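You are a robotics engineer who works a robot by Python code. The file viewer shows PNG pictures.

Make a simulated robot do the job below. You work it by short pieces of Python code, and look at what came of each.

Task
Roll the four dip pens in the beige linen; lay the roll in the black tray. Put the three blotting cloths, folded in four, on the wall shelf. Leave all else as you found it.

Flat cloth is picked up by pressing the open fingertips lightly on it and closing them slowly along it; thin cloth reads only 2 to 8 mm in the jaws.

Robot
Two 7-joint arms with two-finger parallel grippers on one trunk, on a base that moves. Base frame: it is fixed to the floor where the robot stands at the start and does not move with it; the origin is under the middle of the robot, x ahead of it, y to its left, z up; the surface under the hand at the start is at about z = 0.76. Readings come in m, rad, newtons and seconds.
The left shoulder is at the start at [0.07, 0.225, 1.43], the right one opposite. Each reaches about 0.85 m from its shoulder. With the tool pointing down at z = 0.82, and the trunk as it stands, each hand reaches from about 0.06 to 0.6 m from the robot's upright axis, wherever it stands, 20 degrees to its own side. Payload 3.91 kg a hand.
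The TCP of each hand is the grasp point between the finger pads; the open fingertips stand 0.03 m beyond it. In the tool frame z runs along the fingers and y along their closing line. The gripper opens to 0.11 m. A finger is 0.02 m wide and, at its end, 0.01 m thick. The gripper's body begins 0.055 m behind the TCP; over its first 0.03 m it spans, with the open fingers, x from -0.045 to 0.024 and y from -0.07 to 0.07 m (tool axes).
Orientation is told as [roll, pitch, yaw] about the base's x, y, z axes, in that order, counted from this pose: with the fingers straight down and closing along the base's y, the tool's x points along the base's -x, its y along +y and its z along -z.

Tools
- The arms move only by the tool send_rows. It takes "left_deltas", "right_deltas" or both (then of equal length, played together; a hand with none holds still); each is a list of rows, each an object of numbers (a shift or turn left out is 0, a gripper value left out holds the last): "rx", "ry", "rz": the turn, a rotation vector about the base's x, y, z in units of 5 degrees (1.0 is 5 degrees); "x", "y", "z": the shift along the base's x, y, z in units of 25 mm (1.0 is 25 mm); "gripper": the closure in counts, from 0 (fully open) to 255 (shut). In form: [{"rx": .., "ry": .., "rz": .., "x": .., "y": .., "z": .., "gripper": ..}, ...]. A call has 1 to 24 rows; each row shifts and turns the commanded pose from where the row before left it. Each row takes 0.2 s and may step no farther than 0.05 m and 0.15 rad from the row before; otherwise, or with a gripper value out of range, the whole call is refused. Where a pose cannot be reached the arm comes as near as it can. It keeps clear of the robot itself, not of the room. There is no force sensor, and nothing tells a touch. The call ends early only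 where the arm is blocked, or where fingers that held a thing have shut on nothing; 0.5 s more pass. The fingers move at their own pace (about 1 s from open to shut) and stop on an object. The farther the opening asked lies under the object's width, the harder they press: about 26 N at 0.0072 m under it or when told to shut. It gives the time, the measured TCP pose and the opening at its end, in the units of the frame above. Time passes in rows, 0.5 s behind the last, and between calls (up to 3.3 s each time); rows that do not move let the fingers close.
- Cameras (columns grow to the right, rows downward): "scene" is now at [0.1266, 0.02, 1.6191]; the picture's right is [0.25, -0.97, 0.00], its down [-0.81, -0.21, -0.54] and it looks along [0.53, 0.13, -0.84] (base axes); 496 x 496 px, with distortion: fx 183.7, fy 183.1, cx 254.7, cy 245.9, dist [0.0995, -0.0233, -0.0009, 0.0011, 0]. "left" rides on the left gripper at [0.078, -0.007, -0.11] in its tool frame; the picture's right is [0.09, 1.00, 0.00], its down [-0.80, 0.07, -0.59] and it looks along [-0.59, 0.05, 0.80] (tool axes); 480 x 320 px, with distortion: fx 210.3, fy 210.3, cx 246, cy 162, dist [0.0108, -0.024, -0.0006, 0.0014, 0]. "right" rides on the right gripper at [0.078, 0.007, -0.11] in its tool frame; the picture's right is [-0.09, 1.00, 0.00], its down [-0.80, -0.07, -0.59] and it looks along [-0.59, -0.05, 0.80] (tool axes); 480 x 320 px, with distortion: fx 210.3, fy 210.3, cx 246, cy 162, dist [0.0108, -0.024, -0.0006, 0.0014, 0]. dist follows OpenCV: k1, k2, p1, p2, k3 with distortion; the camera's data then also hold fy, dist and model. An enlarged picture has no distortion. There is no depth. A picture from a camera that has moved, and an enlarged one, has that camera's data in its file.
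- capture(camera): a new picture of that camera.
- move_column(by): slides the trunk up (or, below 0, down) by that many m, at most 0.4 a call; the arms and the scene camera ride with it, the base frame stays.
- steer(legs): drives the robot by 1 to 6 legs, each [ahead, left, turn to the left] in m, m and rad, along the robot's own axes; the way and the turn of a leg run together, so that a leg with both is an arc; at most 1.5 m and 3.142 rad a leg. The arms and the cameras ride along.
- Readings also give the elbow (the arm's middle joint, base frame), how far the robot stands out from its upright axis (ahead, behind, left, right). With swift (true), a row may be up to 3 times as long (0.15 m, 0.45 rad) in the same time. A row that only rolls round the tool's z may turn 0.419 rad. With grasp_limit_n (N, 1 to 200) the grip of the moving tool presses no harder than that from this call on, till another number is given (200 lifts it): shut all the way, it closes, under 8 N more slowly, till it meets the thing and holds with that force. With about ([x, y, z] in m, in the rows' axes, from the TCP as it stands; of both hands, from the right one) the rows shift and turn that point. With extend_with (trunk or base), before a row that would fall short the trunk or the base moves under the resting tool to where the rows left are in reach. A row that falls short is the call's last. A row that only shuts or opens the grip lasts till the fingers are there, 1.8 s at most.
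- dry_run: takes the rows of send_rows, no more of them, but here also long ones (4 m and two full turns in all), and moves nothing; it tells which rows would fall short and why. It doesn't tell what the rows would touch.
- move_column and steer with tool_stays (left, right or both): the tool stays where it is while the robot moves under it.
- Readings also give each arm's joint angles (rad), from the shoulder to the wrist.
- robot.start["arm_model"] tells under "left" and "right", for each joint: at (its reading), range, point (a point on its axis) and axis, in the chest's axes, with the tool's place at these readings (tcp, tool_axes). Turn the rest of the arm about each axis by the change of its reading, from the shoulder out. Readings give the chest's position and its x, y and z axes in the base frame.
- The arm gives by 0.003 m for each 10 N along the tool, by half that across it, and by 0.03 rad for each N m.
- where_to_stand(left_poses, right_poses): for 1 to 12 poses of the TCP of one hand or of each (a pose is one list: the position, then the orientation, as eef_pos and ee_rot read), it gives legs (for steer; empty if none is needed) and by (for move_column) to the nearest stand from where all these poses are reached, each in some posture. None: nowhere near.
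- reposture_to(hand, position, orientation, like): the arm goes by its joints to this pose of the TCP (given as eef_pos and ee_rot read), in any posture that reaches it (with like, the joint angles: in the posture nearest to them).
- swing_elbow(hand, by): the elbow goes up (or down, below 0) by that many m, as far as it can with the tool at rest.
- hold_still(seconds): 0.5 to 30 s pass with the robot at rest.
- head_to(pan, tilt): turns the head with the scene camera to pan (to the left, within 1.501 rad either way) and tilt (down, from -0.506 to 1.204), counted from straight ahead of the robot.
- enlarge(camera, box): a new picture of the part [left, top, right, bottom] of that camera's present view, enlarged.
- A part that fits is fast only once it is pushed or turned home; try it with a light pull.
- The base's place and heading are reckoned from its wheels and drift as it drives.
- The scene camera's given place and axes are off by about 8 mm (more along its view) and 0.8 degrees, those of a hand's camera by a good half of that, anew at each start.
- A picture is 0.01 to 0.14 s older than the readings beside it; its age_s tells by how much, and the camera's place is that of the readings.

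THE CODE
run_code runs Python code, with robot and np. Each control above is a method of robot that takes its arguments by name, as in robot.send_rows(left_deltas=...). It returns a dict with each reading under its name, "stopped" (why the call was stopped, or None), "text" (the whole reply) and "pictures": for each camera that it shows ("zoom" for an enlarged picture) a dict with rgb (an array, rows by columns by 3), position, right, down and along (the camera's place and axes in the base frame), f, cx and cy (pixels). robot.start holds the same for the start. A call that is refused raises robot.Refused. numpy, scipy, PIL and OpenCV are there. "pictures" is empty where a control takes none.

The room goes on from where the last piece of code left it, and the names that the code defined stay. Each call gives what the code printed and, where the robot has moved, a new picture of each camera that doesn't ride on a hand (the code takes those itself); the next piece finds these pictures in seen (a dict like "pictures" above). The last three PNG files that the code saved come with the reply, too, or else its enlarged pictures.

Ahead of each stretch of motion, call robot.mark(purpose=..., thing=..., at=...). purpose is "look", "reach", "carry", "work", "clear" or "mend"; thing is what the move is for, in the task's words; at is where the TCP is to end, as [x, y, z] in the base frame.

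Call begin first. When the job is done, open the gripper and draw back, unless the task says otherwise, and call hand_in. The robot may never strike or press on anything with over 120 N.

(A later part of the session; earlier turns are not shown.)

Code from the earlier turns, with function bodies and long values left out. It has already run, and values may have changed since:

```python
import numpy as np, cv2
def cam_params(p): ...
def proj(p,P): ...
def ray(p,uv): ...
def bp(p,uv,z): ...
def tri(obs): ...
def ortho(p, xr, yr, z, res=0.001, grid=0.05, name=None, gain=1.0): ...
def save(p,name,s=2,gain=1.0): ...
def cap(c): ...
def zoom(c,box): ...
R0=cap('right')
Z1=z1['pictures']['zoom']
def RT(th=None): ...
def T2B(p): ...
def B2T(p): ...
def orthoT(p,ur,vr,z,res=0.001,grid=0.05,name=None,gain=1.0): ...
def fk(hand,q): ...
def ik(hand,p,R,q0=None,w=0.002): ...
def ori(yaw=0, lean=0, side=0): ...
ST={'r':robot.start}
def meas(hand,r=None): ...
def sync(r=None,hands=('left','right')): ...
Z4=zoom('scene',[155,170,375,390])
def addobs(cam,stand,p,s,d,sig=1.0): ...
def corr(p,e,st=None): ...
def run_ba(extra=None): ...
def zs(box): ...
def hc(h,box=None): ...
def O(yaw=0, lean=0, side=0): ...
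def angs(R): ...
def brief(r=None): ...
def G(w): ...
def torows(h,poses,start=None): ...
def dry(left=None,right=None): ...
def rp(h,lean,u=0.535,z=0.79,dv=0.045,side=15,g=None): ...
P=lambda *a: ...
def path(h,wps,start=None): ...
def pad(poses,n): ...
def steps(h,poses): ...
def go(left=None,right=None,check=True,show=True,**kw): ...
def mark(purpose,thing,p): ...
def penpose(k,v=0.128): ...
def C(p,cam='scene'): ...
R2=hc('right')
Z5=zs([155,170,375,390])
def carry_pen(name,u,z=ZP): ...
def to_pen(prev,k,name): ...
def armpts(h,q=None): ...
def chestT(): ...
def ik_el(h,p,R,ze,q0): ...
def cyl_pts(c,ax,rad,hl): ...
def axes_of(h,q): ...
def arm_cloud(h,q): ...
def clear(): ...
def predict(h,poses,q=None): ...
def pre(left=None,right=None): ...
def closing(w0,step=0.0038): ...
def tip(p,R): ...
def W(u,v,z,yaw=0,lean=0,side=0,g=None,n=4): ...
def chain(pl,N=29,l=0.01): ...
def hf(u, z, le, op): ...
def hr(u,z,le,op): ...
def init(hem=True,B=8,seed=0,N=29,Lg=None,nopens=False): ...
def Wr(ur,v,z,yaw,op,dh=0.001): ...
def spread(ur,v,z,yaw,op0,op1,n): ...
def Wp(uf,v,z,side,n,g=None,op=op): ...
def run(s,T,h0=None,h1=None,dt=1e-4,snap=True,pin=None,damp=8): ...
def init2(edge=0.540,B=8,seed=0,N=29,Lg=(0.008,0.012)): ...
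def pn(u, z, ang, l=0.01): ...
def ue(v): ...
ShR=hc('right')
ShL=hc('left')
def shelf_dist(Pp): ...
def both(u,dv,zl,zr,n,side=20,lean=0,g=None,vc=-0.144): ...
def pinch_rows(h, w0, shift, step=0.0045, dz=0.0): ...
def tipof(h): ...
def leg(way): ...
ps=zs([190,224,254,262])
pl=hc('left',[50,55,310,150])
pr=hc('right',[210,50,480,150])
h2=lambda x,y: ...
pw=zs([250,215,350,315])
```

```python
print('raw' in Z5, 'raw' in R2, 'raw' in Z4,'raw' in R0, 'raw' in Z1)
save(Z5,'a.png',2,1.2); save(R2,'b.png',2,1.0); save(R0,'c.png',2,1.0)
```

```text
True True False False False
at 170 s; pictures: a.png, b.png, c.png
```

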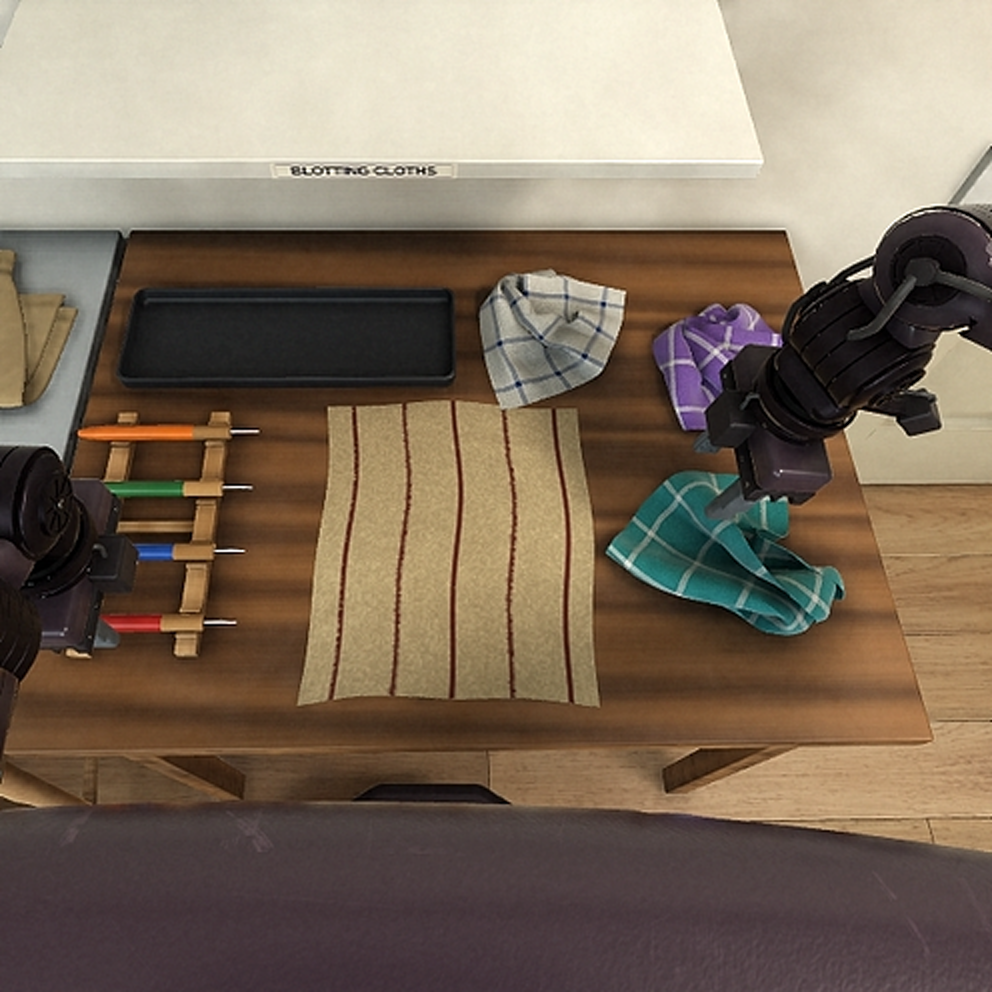

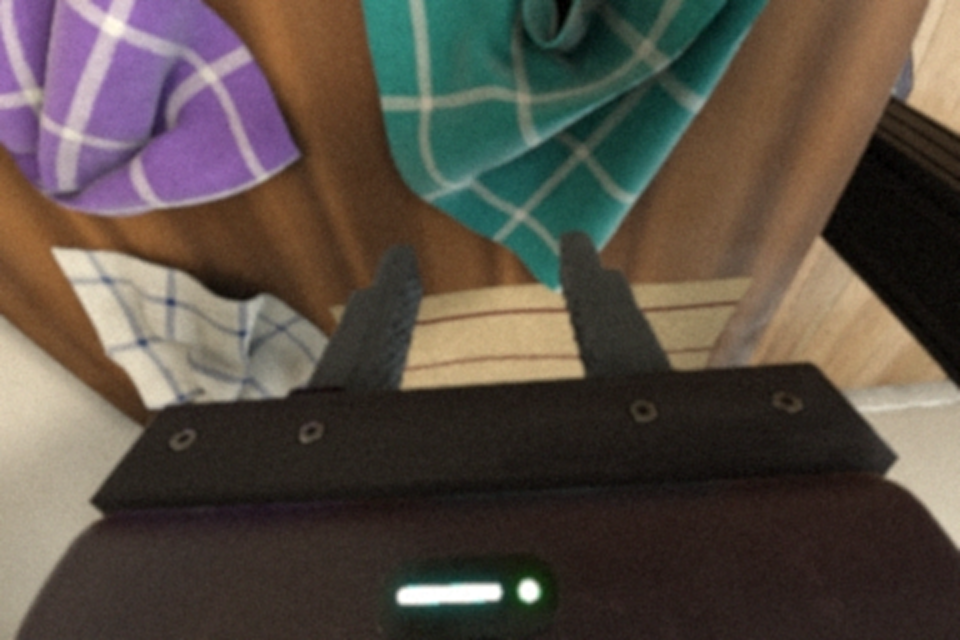

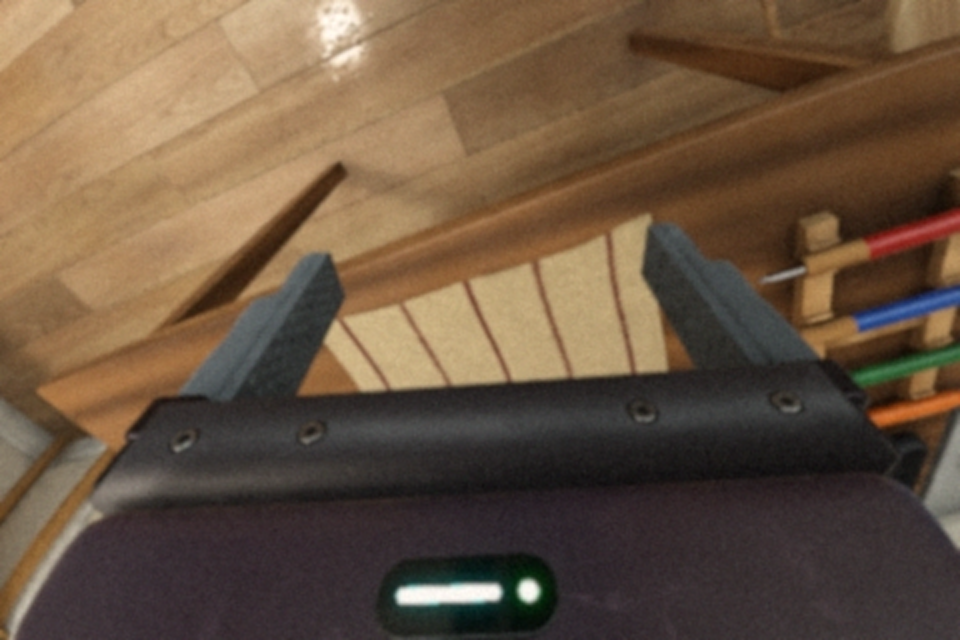

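```python
def K(u,v,z,yaw=0,lean=0,side=0,g=None):
    R=O(yaw,lean,side); return (tip((u,v,z),R),R,g)
def dryrel(Ls,Rs,stand):
    c=B2T(ST['r']['chest position']); d=np.array(stand)-c
    sh=lambda ps:[(p-d,R,g) for p,R,g in ps]
    return dry(sh(Ls),sh(Rs))
def seqA(v0):
    Ls=[K(0.558,-0.308,0.80,-80),K(0.558,-0.308,0.76,-80),K(0.44,-0.22,1.0,-70),K(0.385,v0,0.97,-45),K(0.385,v0-0.15,0.86,-45),K(0.385,v0-0.03,0.765,-45),K(0.385,v0-0.0,0.80,-45)]
    Rs=[K(0.602,-0.452,0.80,-45),K(0.602,-0.452,0.76,-45),K(0.56,-0.36,1.0,10),K(0.57,v0,0.97,45),K(0.57,v0-0.15,0.86,45),K(0.57,v0-0.03,0.765,45),K(0.57,v0-0.03,0.82,45)]
    return Ls,Rs
def seqB(vc,vs,sd=25):
    w=[(0.34,vc,0.80,60),(0.35,vc,0.752,78),(0.386,vc,0.757,78),(0.48,vc,1.0,50),(0.68,vs,1.28,50),(0.87,vs,1.20,50),(0.76,vs,1.10,60)]
    return [K(u,v+0.045,z,-90,l,-sd) for u,v,z,l in w],[K(u,v-0.045,z,90,l,sd) for u,v,z,l in w]
for st in [(0.163,-0.28,1.34),(0.12,-0.28,1.34),(0.12,-0.28,1.42)]:
    print(st); print('A',dryrel(*seqA(-0.20),st)); print('B',dryrel(*seqB(-0.28,-0.27),st))
```

```text
(0.163, -0.28, 1.34)
A every row is in reach
B left hand would fall short: row 4, 5, 6, 7 (row 4: the arm would meet the robot's body; short by 0.009 m and 0.017 rad; another posture of the arm reaches the last pose; with extend_with the robot looks for a place from which the rows are in reach)
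right hand would fall short: row 4, 5, 6, 7 (row 4: the arm would meet the robot's body; short by 0.01 m and 0.017 rad; another posture of the arm reaches the last pose; with extend_with the robot looks for a place from which the rows are in reach)
(0.12, -0.28, 1.34)
A every row is in reach
B every row is in reach
(0.12, -0.28, 1.42)
A right hand would fall short: row 6 (row 6: the arm would meet the robot's body; short by 0.017 m and 0.0 rad; another posture of the arm reaches the last pose; with extend_with the robot looks for a place from which the rows are in reach)
B every row is in reach
at 170 s; pictures: scene
```

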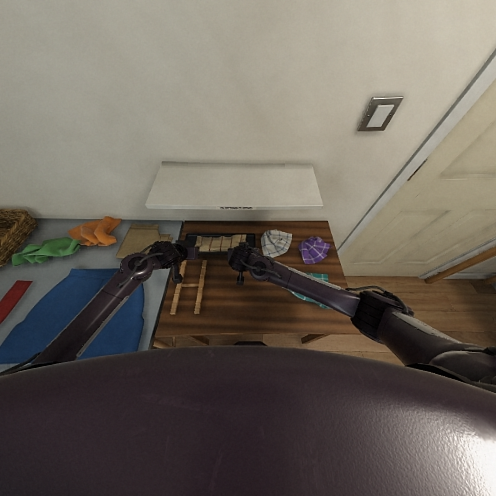

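```python
R0c=C(R0,'right')
print('feet',bp(R0c,h2(340,168),0.0),bp(R0c,h2(635,42),0.0))
print(robot.start['text'][:1500])
pz=zs([140,300,380,400]); save(pz,'a.png',2,1.5)
save(ShL,'b.png',2,1.3); save(ShR,'c.png',2,1.3)
```

```text
feet [[ 0.4406 -0.512   0.    ]] [[0.4314 0.1764 0.    ]]
time: 0.0
left_eef_pos: [0.2861, 0.3398, 1.006]
left_ee_rot: [0.0, 0.0, 0.0]
left_opening: 0.11
left_joint angles: [-0.457, -0.07, 0.302, 2.204, 0.391, -1.759, -0.686]
left_elbow: [-0.045, 0.21, 1.153]
right_eef_pos: [0.3746, -0.006, 0.9082]
right_ee_rot: [-0.002, 0.002, 0.0]
right_opening: 0.11
right_joint angles: [-0.016, 0.01, -0.627, 1.56, 0.016, -1.541, 0.613]
right_elbow: [0.081, -0.217, 1.13]
trunk travel left (down, up): [-0.925, 0.015]
robot x, y, heading: [0.0003, -0.0002, 0.001]
stands out: [0.43, 0.26, 0.41, 0.29]
chest position: [0.0027, 0.0012, 1.4298]
chest axes: [[1.0, 0.0, -0.0019], [0.0, 1.0, -0.0009], [0.0019, 0.0009, 1.0]]
head pan, tilt: [0.248, 0.993]
at 170 s; pictures: a.png, b.png, c.png
```

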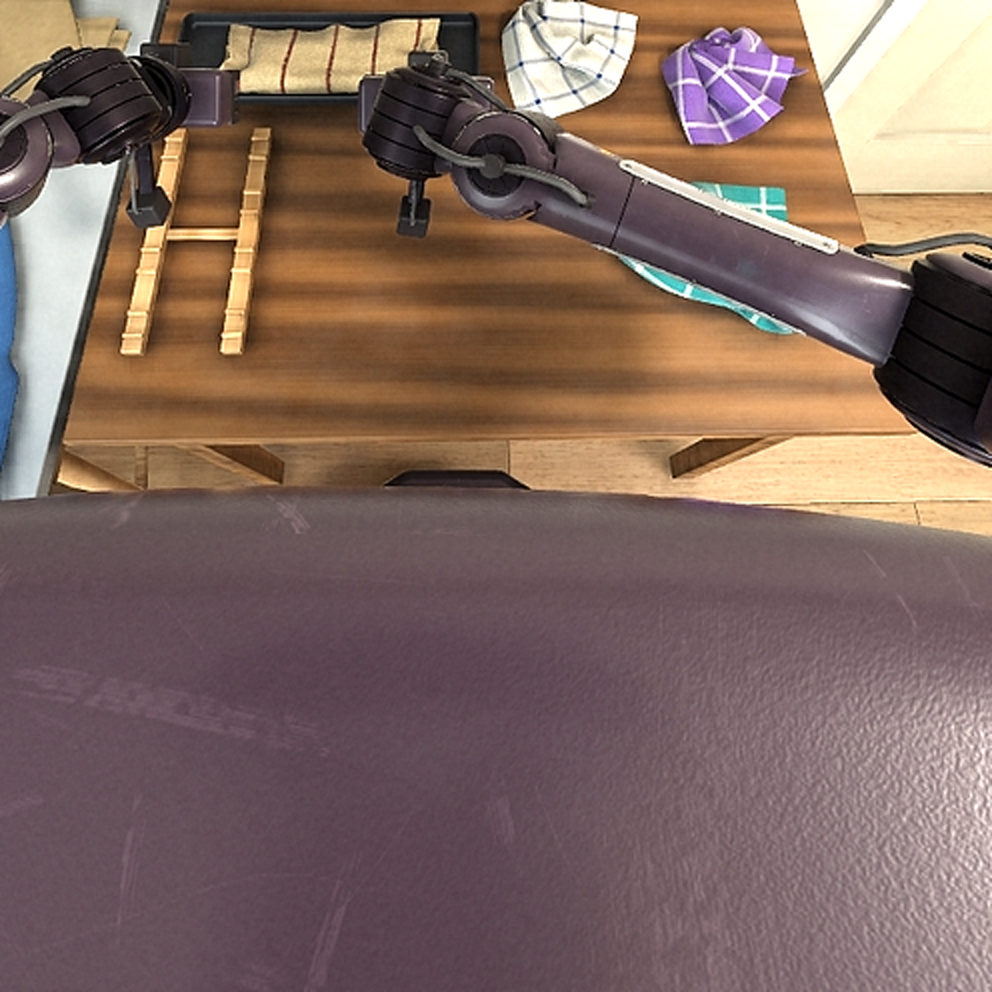

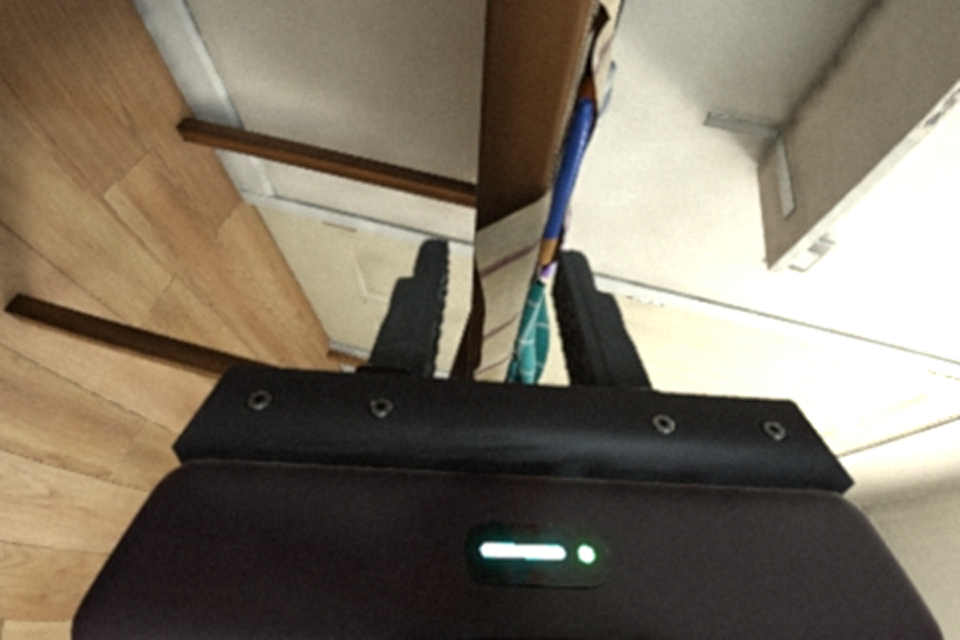

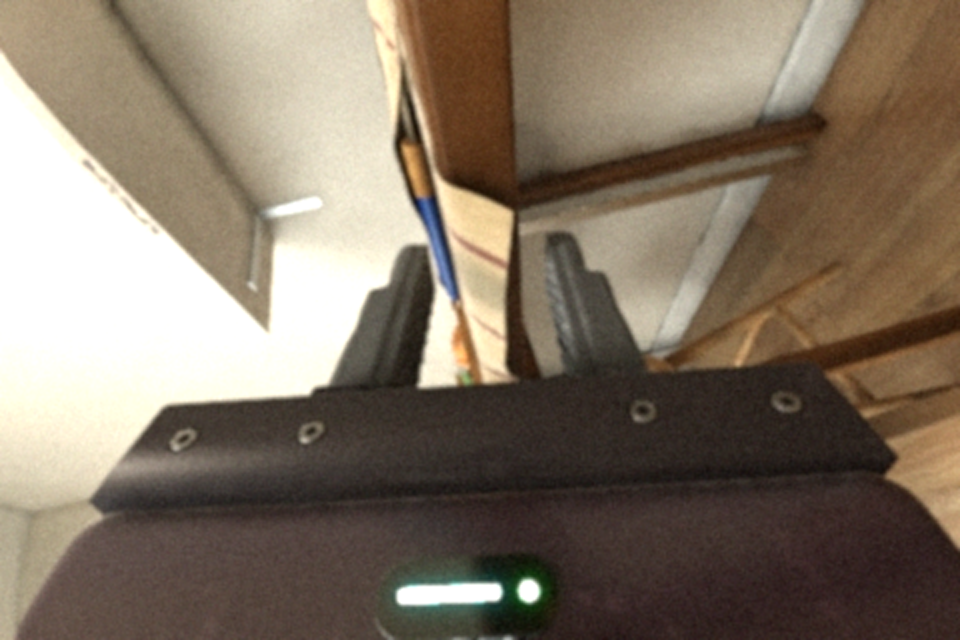

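```python
ref_tray=zs([180,215,265,275]); ref_edge=zs([200,300,330,360]); ref_shelf=zs([135,150,335,250]); ref_all=zs([150,180,370,400])
print('B',bp(pw,[h2(770,588),h2(615,577),h2(776,665)],0.760).round(4))
print('A',bp(Z5,[h2(607,548),h2(675,475),h2(690,595)],0.768).round(4))
mark('reach','blotting cloths',P(0.63,-0.257,0.874))
r=robot.steer(legs=[[-0.043,-0.155,0.0]]); sync(r); brief()
print(r['robot x, y, heading'])
a1=zs([150,180,370,400]); save(a1,'a.png',2,1.2)
pl=hc('left'); pr=hc('right'); save(pr,'b.png',2,1.0)
```

```text
B [[ 0.6309 -0.4667  0.76  ]
 [ 0.6354 -0.3975  0.76  ]
 [ 0.5944 -0.4618  0.76  ]]
A [[ 0.5571 -0.2892  0.768 ]
 [ 0.6297 -0.3611  0.768 ]
 [ 0.5149 -0.3587  0.768 ]]
left p [ 0.6312 -0.0409  0.875 ] ori [-0.2 34.2 -3.1] open 0.026 err [0. 0. 0.] q [-0.04  0.57 -0.29  1.74 -0.45 -0.85  0.95]
right p [ 0.6291 -0.2593  0.8749] ori [-0.2 36.  -0.3] open 0.0257 err [0. 0. 0.] q [ 0.53  0.27 -1.24  1.48  0.01 -1.2   1.24]
t 171.9 stopped None chest [ 0.121  -0.2791  1.3408]
[0.1817, -0.239, 0.263]
at 172 s; pictures: scene, a.png, b.png
```

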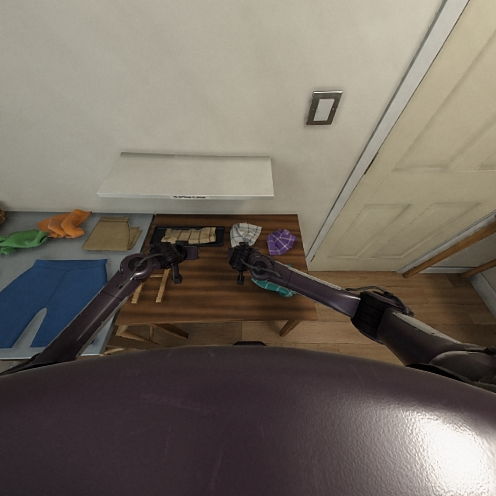

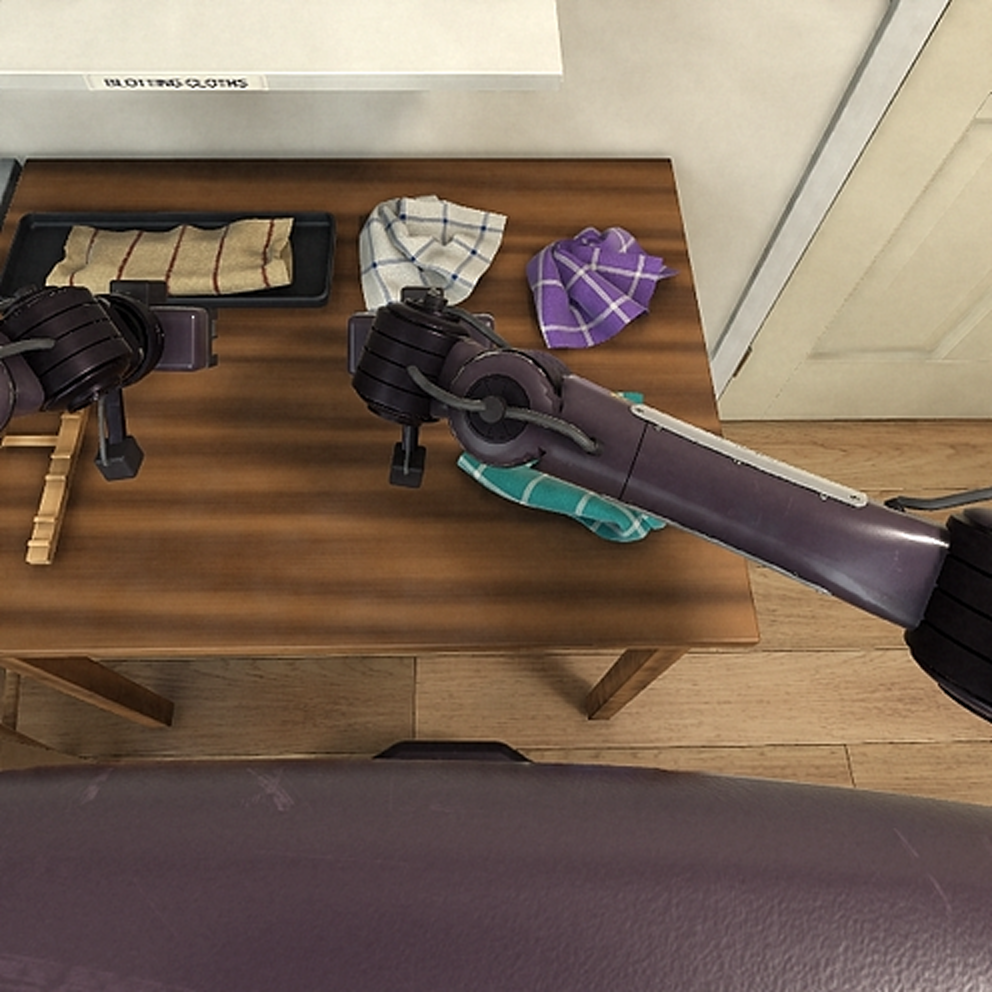

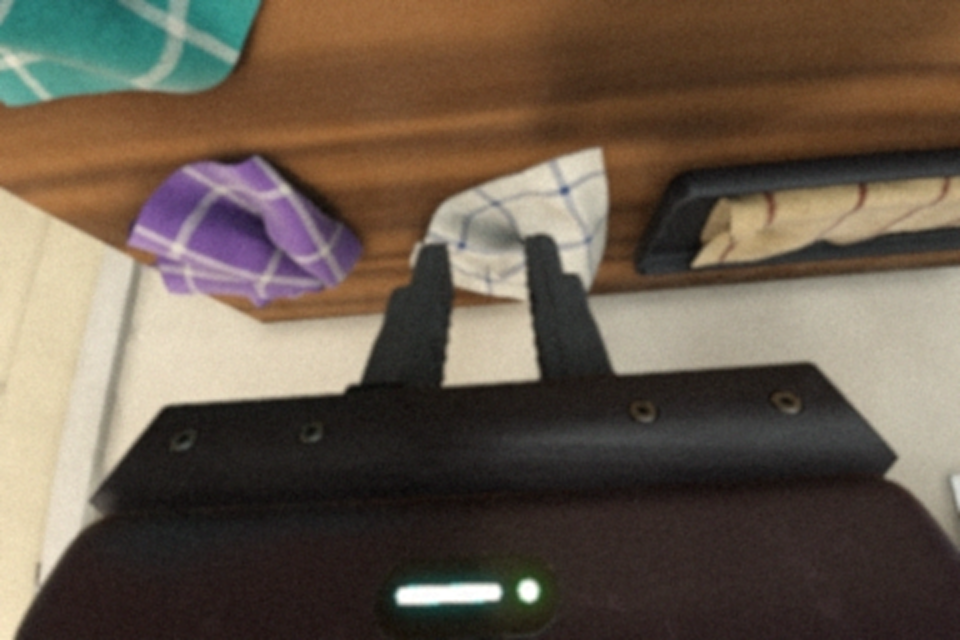

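```python
def shift_of(pa,pb,ur,vr,z=0.757):
    A_=cv2.cvtColor(ortho(pa,ur,vr,z,0.001,0),cv2.COLOR_RGB2GRAY).astype(np.float32)
    m=15
    B_=cv2.cvtColor(ortho(pb,(ur[0]-m/1000,ur[1]+m/1000),(vr[0]-m/1000,vr[1]+m/1000),z,0.001,0),cv2.COLOR_RGB2GRAY).astype(np.float32)
    res=cv2.matchTemplate(B_,A_,cv2.TM_CCOEFF_NORMED); _,mx,_,loc=cv2.minMaxLoc(res)
    return (m-loc[1])/1000,(m-loc[0])/1000,round(mx,3)
print('purple',shift_of(ref_all,a1,(0.67,0.84),(-0.53,-0.35),0.77))
print('white',shift_of(ref_all,a1,(0.76,0.89),(-0.35,-0.17),0.77))
print('tray',shift_of(ref_all,a1,(0.77,0.86),(-0.17,0.05),0.772))
print('rack',shift_of(ref_all,a1,(0.44,0.55),(0.05,0.11),0.768))
def edge_u(p,vs,z=0.757):
    im=ortho(p,(0.35,0.43),(-0.56,0.22),z,0.0005,0).astype(float)
    out=[]
    for v in vs:
        c=int((0.22-v)/0.0005); col=im[:,c-30:c+30].mean(1)[:,1]
        d=np.diff(col); i=np.argmax(d); out.append(round(0.43-(i+1)*0.0005,4))
    return out
vs=[-0.35,-0.3,-0.25,-0.2,-0.15,-0.1,-0.05,0.0]
print(edge_u(ref_all,vs)); print(edge_u(a1,vs)); print([round(ue(v),4) for v in vs])
e1=zs([170,290,325,350]); print(edge_u(e1,vs)); print(edge_u(ref_edge,vs))
ortho(e1,(0.35,0.45),(-0.56,0.0),0.757,0.0006,0.01,'a.png',1.3)
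pz=zs([150,215,230,255]); save(pz,'b.png',2,1.3)
```

```text
purple (0.0, 0.001, 0.749)
white (0.0, -0.001, 0.875)
tray (0.0, -0.002, 0.928)
rack (0.0, -0.002, 0.89)
[np.float64(0.3955), np.float64(0.394), np.float64(0.397), np.float64(0.391), np.float64(0.37), np.float64(0.354), np.float64(0.3925), np.float64(0.3915)]
[np.float64(0.3705), np.float64(0.3905), np.float64(0.3965), np.float64(0.3885), np.float64(0.3835), np.float64(0.394), np.float64(0.393), np.float64(0.3925)]
[0.3967, 0.3957, 0.3947, 0.3937, 0.3927, 0.3916, 0.3906, 0.3896]
[np.float64(0.387), np.float64(0.3865), np.float64(0.3855), np.float64(0.384), np.float64(0.394), np.float64(0.393), np.float64(0.3925), np.float64(0.381)]
[np.float64(0.3955), np.float64(0.394), np.float64(0.3965), np.float64(0.39), np.float64(0.3535), np.float64(0.3885), np.float64(0.392), np.float64(0.391)]
at 172 s; pictures: a.png, b.png
```

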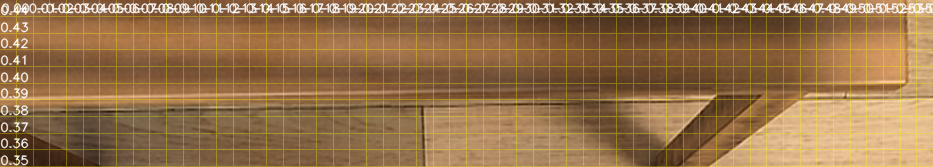

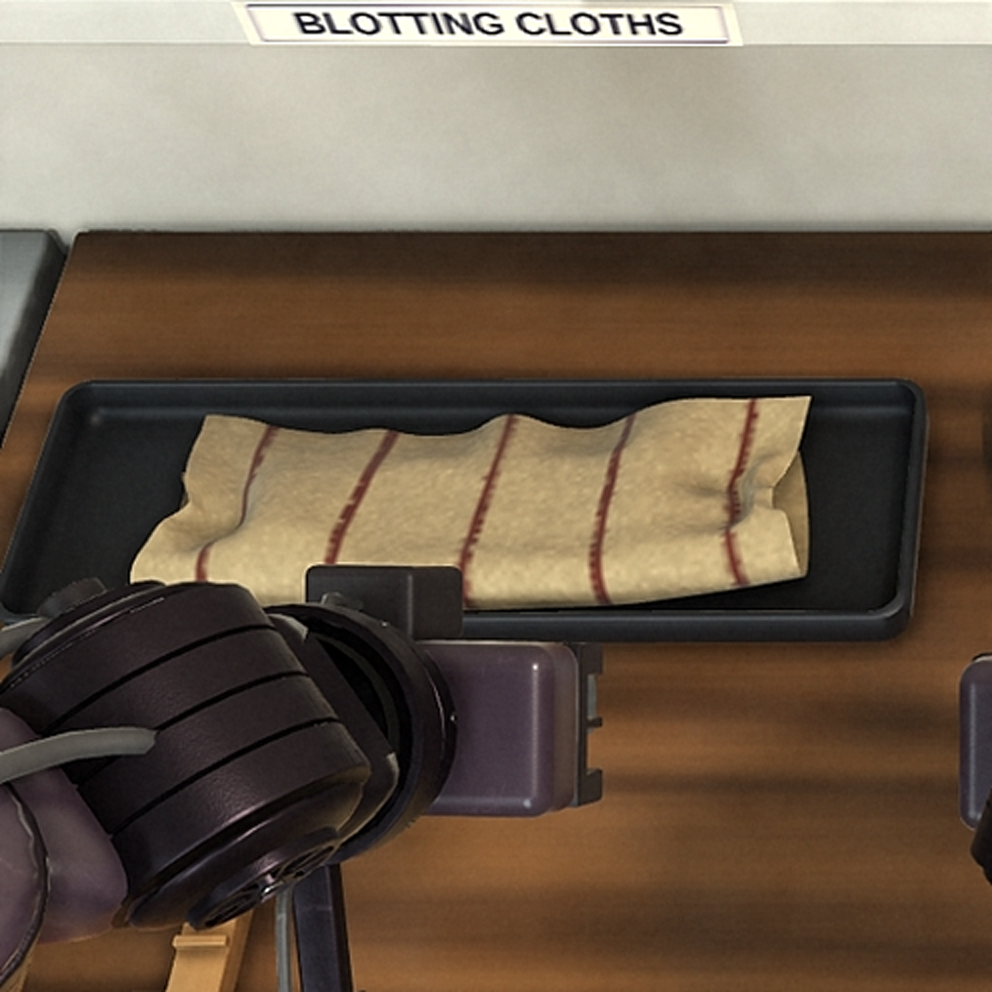

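```python
Lp=path('left',[W(0.555,-0.300,0.815,-80,0,-8,None,12)])
Rp=path('right',[W(0.612,-0.452,0.825,-45,0,0,None,10)])
pre(Lp,Rp)
mark('reach','teal blotting cloth',Lp[-1][0])
go(Lp,Rp)
pl=hc('left'); pr=hc('right'); ps=zs([225,250,325,330]); save(pl,'a.png',2,1.1); save(pr,'b.png',2,1.0); save(ps,'c.png',2,1.2)
```

```text
left min shelf 0.088 maxerr 0.0 qend [ 0.49  0.07 -0.7   1.21 -1.36 -1.09  0.6 ] min j6 -1.09
right min shelf 0.082 maxerr 0.0 qend [ 0.16 -0.02 -0.08  1.46 -0.23 -1.62  1.09] min j6 -1.62
every row is in reach
Traceback (most recent call last):
  File "code95", line 5, in <module>
    go(Lp,Rp)
    ~~^^^^^^^
  File "code13", line 27, in go
    assert a<=0.0499 and b<=0.1499 or kw.get('swift'),(h,a,b)
           ^^^^^^^^^^^^^^^^^^^^^^^^^^^^^^^^^^^^^^^^^^
AssertionError: ('left', np.float64(0.03315817758405761), np.float64(0.17859755098335814))
at 172 s; pictures: scene
```

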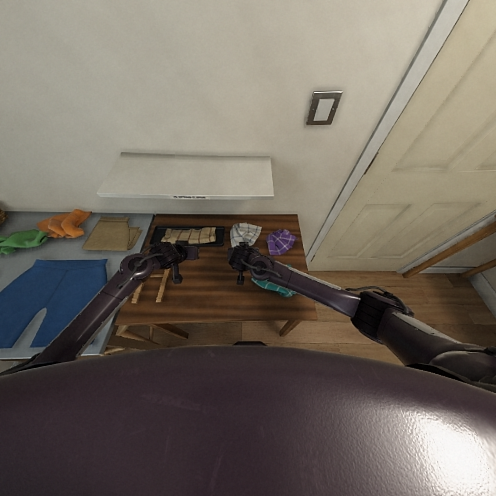

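```python
Lp=path('left',[W(0.555,-0.300,0.815,-80,0,-8,None,15)])
Rp=path('right',[W(0.612,-0.452,0.825,-45,0,0,None,12)])
mark('reach','teal blotting cloth',Lp[-1][0])
go(Lp,Rp)
pl=hc('left'); pr=hc('right'); ps=zs([225,250,325,330]); save(pl,'a.png',2,1.1); save(pr,'b.png',2,1.0); save(ps,'c.png',2,1.2)
```

```text
left p [ 0.5552 -0.2948  0.8451] ori [-80.    0.1  -8.1] open 0.026 err [0.2 1.  0.4] q [ 0.49  0.08 -0.7   1.22 -1.36 -1.08  0.6 ]
right p [ 0.6124 -0.4507  0.8549] ori [-45.    0.1  -0.1] open 0.0257 err [ 0.4  1.3 -0.1] q [ 0.16 -0.02 -0.08  1.47 -0.24 -1.62  1.1 ]
t 176.2 stopped None chest [ 0.1218 -0.2801  1.3408]
at 176 s; pictures: scene, a.png, b.png, c.png
```

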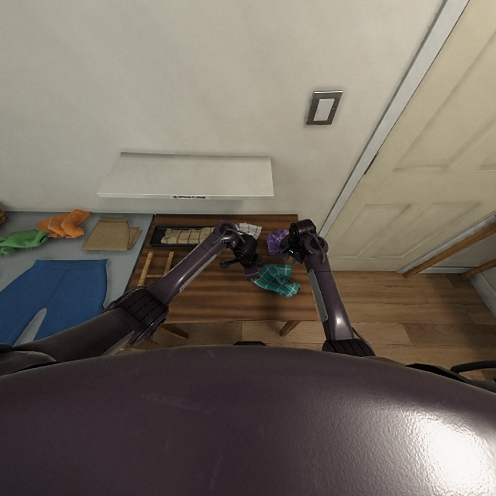

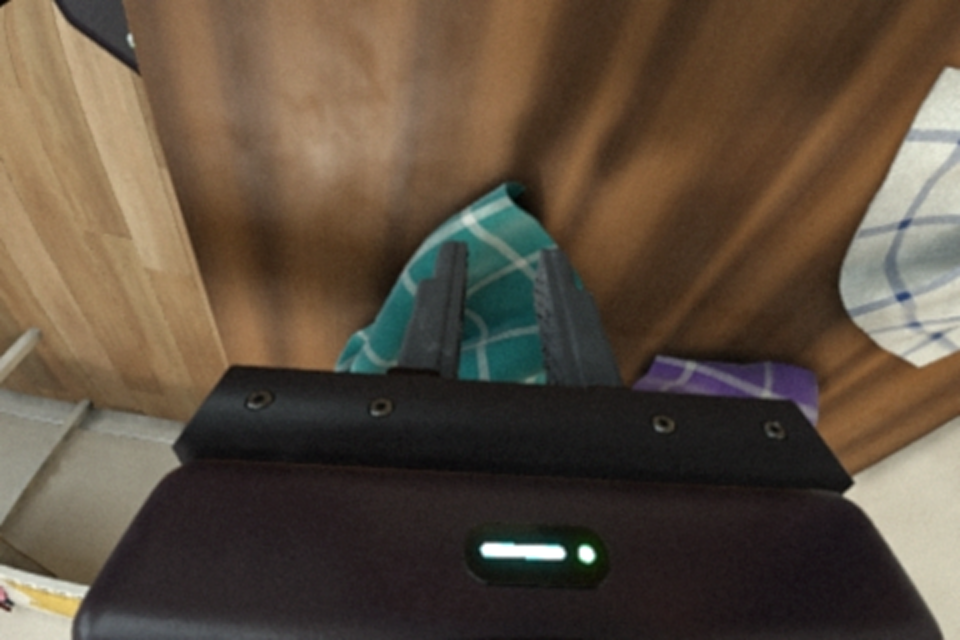

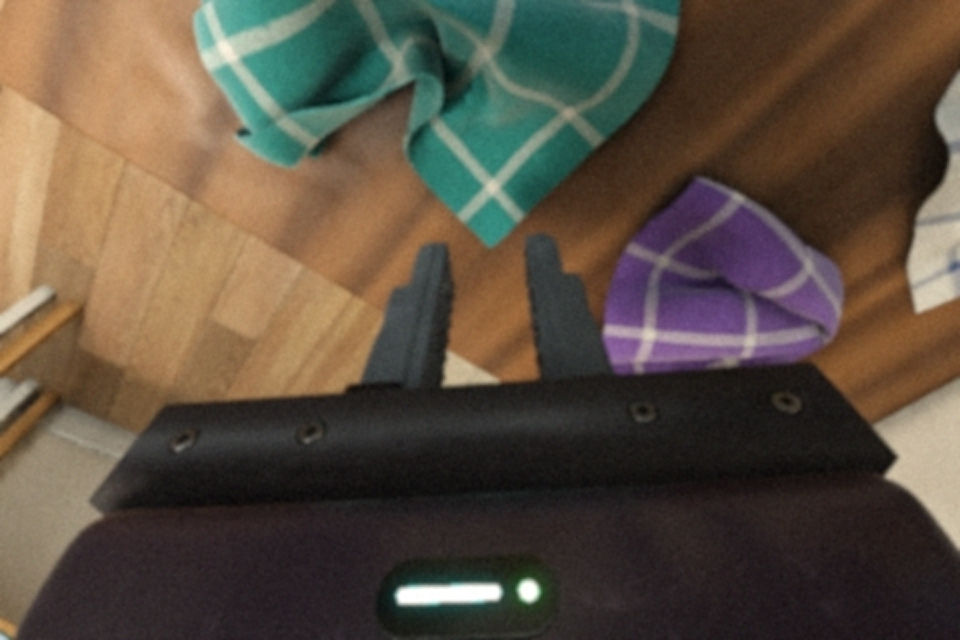

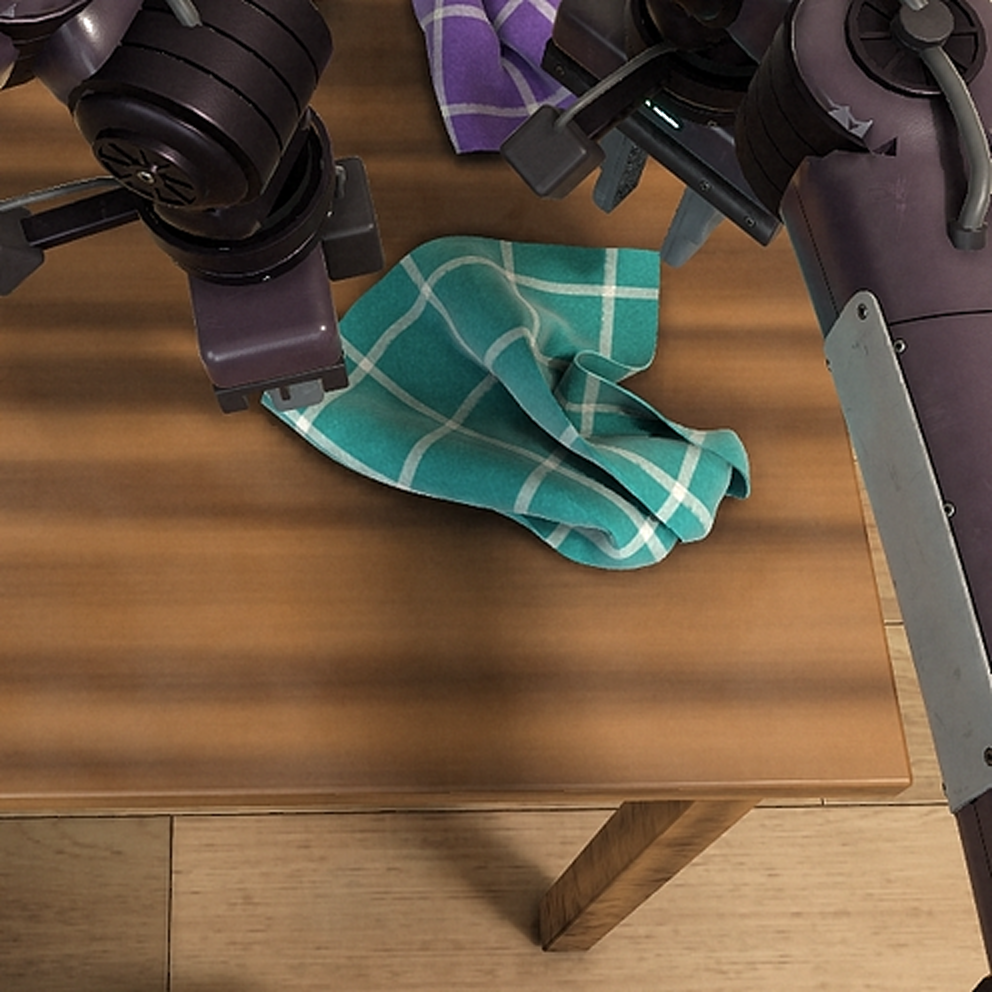

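```python
zl=hc('left',[185,70,315,160]); save(zl,'a.png',2,1.4)
zr=hc('right',[85,0,355,150]); save(zr,'b.png',2,1.2)
z2=zs([245,268,305,312]); save(z2,'c.png',2,1.3)
```

```text
at 176 s; pictures: a.png, b.png, c.png
```

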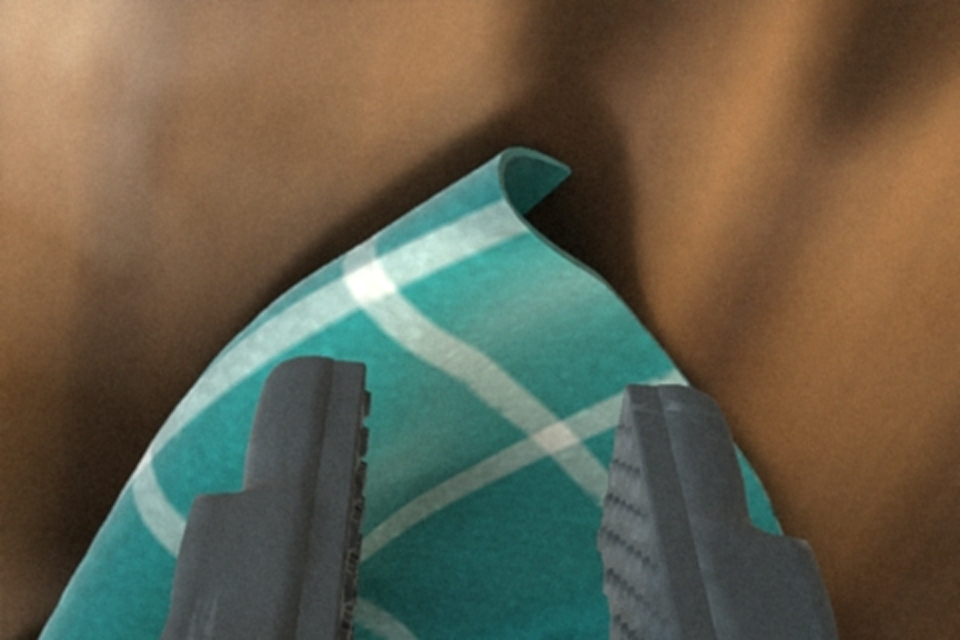

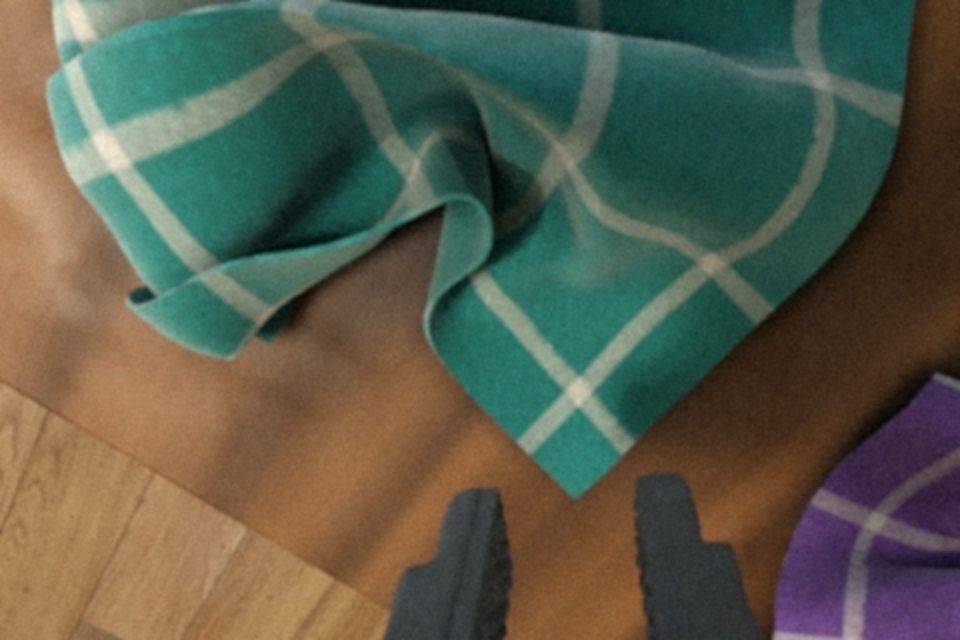

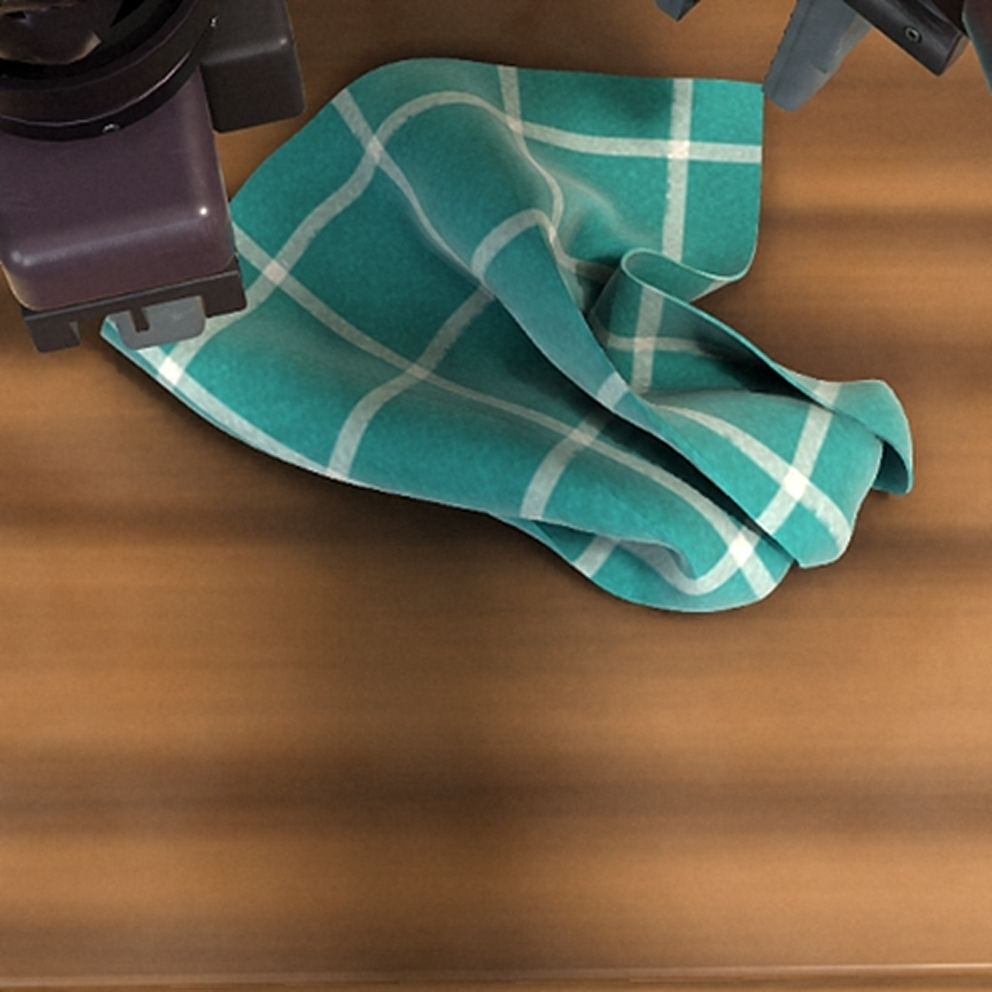

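```python
T_=lambda *o: tri([(p,h2(*uv)) for p,uv in o])
Bc=T_((zr,(577,497)),(z2,(764,84))); print('B',Bc)
print('cross B',T_((zr,(578,392)),(z2,(679,150))))
print('line ends',T_((zr,(628,447)),(z2,(683,80))),T_((zr,(525,447)),(z2,(761,154))))
print('cross2',T_((zr,(710,264)),(z2,(515,125))),'end2',T_((zr,(765,314)),(z2,(506,67))))
print('cross3',T_((zr,(820,78)),(z2,(376,148))))
print('crossA',T_((zl,(370,278)),(z2,(170,372))),'crossA2',T_((zl,(555,438)),(z2,(273,273))))
print('A tip',bp(zl,h2(570,172),0.759))
print(bp(zr,[h2(577,497),h2(628,447),h2(525,447),h2(765,314),h2(435,345)],0.759).round(4))
```

```text
B (array([ 0.6311, -0.4702,  0.7577]), [0.000440089716375296, 0.00044008971637545625])
cross B (array([ 0.6111, -0.4454,  0.7569]), [0.0008059826719136084, 0.0008059826719137367])
line ends (array([ 0.6323, -0.4483,  0.7573]), [0.0007716776076446376, 0.0007716776076447165]) (array([ 0.609 , -0.4669,  0.7595]), [0.0005744553369923941, 0.0005744553369923975])
cross2 (array([ 0.6146, -0.3996,  0.7635]), [0.00044802841670528177, 0.0004480284167053288]) end2 (array([ 0.6361, -0.3991,  0.7559]), [0.00020892602272941992, 0.00020892602272941512])
cross3 (array([ 0.6051, -0.3606,  0.7688]), [2.6210142809347967e-05, 2.6210142809497438e-05])
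crossA (array([ 0.5398, -0.3055,  0.7744]), [0.0006285559093786638, 0.0006285559093785521]) crossA2 (array([ 0.5733, -0.333 ,  0.7602]), [0.0007197925490216137, 0.0007197925490217054])
A tip [[ 0.5632 -0.2925  0.759 ]]
[[ 0.631  -0.4701  0.759 ]
 [ 0.6321 -0.4486  0.759 ]
 [ 0.6094 -0.4676  0.759 ]
 [ 0.6349 -0.3992  0.759 ]
 [ 0.5739 -0.4604  0.759 ]]
at 176 s; pictures: none, as the robot has not moved
```

```python
Rp=path('right',[W(0.615,-0.4515,0.768,-50,0,0,None,4),W(0.615,-0.4515,0.7585,-50,0,0,None,2),(None,None,[None]+closing(0.026)+[None],len(closing(0.026))+2)])
mark('reach','teal blotting cloth',Rp[-1][0])
go(None,Rp)
pr=hc('right',[170,60,320,160]); save(pr,'a.png',2,1.1)
assert ST['r']['right_opening']>0.0008
Rp=path('right',[W(0.622,-0.470,0.86,-12,0,0,None,8)])
pre(None,Rp)
mark('work','teal blotting cloth',Rp[-1][0])
go(None,Rp)
zl=hc('left'); save(zl,'b.png',2,1.3); z2=zs([235,255,315,320]); save(z2,'c.png',2,1.3)
```

```text
left p [ 0.5548 -0.2948  0.8452] ori [-80.    0.1  -8.1] open 0.026 err [-0.2  1.   0.5] q [ 0.49  0.08 -0.7   1.22 -1.36 -1.08  0.6 ]
right p [ 0.6165 -0.4505  0.7909] ori [-50.    0.2   0. ] open 0.0021 err [1.5 1.  2.4] q [ 0.2  -0.   -0.12  1.24 -0.16 -1.43  1.15]
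t 179.1 stopped None chest [ 0.1209 -0.2799  1.3408]
right min shelf 0.089 maxerr 0.0 qend [ 0.21 -0.06  0.06  1.49 -0.53 -1.72  0.68] min j6 -1.72
every row is in reach
left p [ 0.555  -0.295   0.8451] ori [-80.    0.1  -8.1] open 0.026 err [0.  0.9 0.4] q [ 0.49  0.08 -0.7   1.22 -1.36 -1.08  0.6 ]
right p [ 0.6225 -0.4686  0.8902] ori [-12.    0.1  -0.2] open 0.0021 err [0.5 1.4 0.2] q [ 0.21 -0.06  0.05  1.5  -0.52 -1.72  0.68]
t 181.3 stopped None chest [ 0.1219 -0.2802  1.3408]
at 182 s; pictures: scene, a.png, b.png, c.png
```

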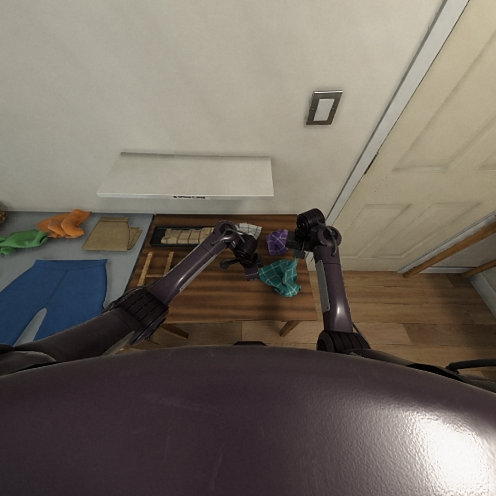

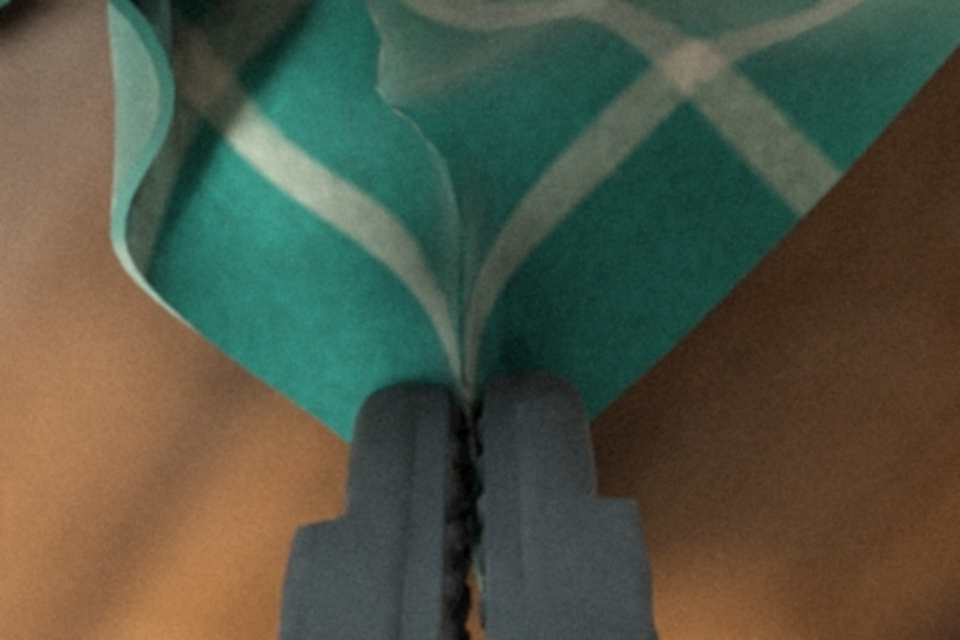

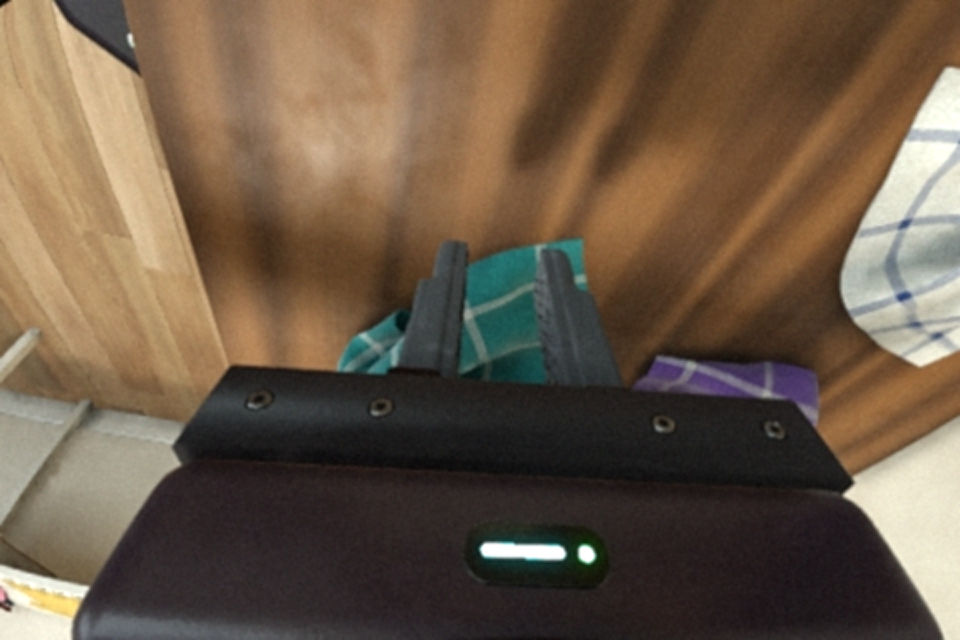

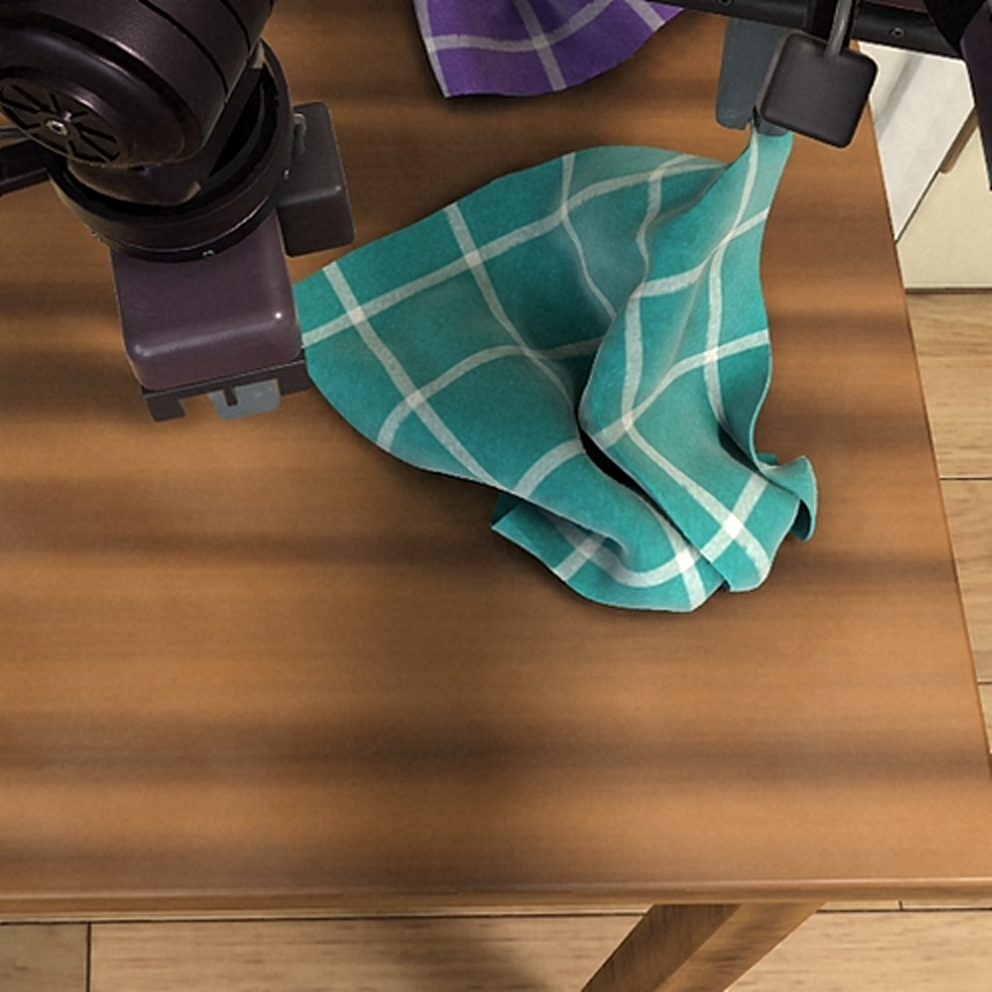

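```python
print('A',bp(zl,[h2(582,239),h2(543,245),h2(586,285),h2(470,264)],0.758).round(4))
print('scene',bp(z2,[h2(330,265),h2(357,315),h2(303,340),h2(450,207),h2(382,447),h2(415,400)],0.758).round(4))
z3=hc('left',[215,95,315,165]); save(z3,'a.png',2,1.4)
```

```text
A [[ 0.5999 -0.3117  0.758 ]
 [ 0.5819 -0.3206  0.758 ]
 [ 0.6141 -0.3392  0.758 ]
 [ 0.5478 -0.3433  0.758 ]]
scene [[ 0.6109 -0.3334  0.758 ]
 [ 0.5913 -0.3427  0.758 ]
 [ 0.5815 -0.3233  0.758 ]
 [ 0.6348 -0.3781  0.758 ]
 [ 0.5417 -0.3502  0.758 ]
 [ 0.5591 -0.3623  0.758 ]]
at 182 s; pictures: a.png
```

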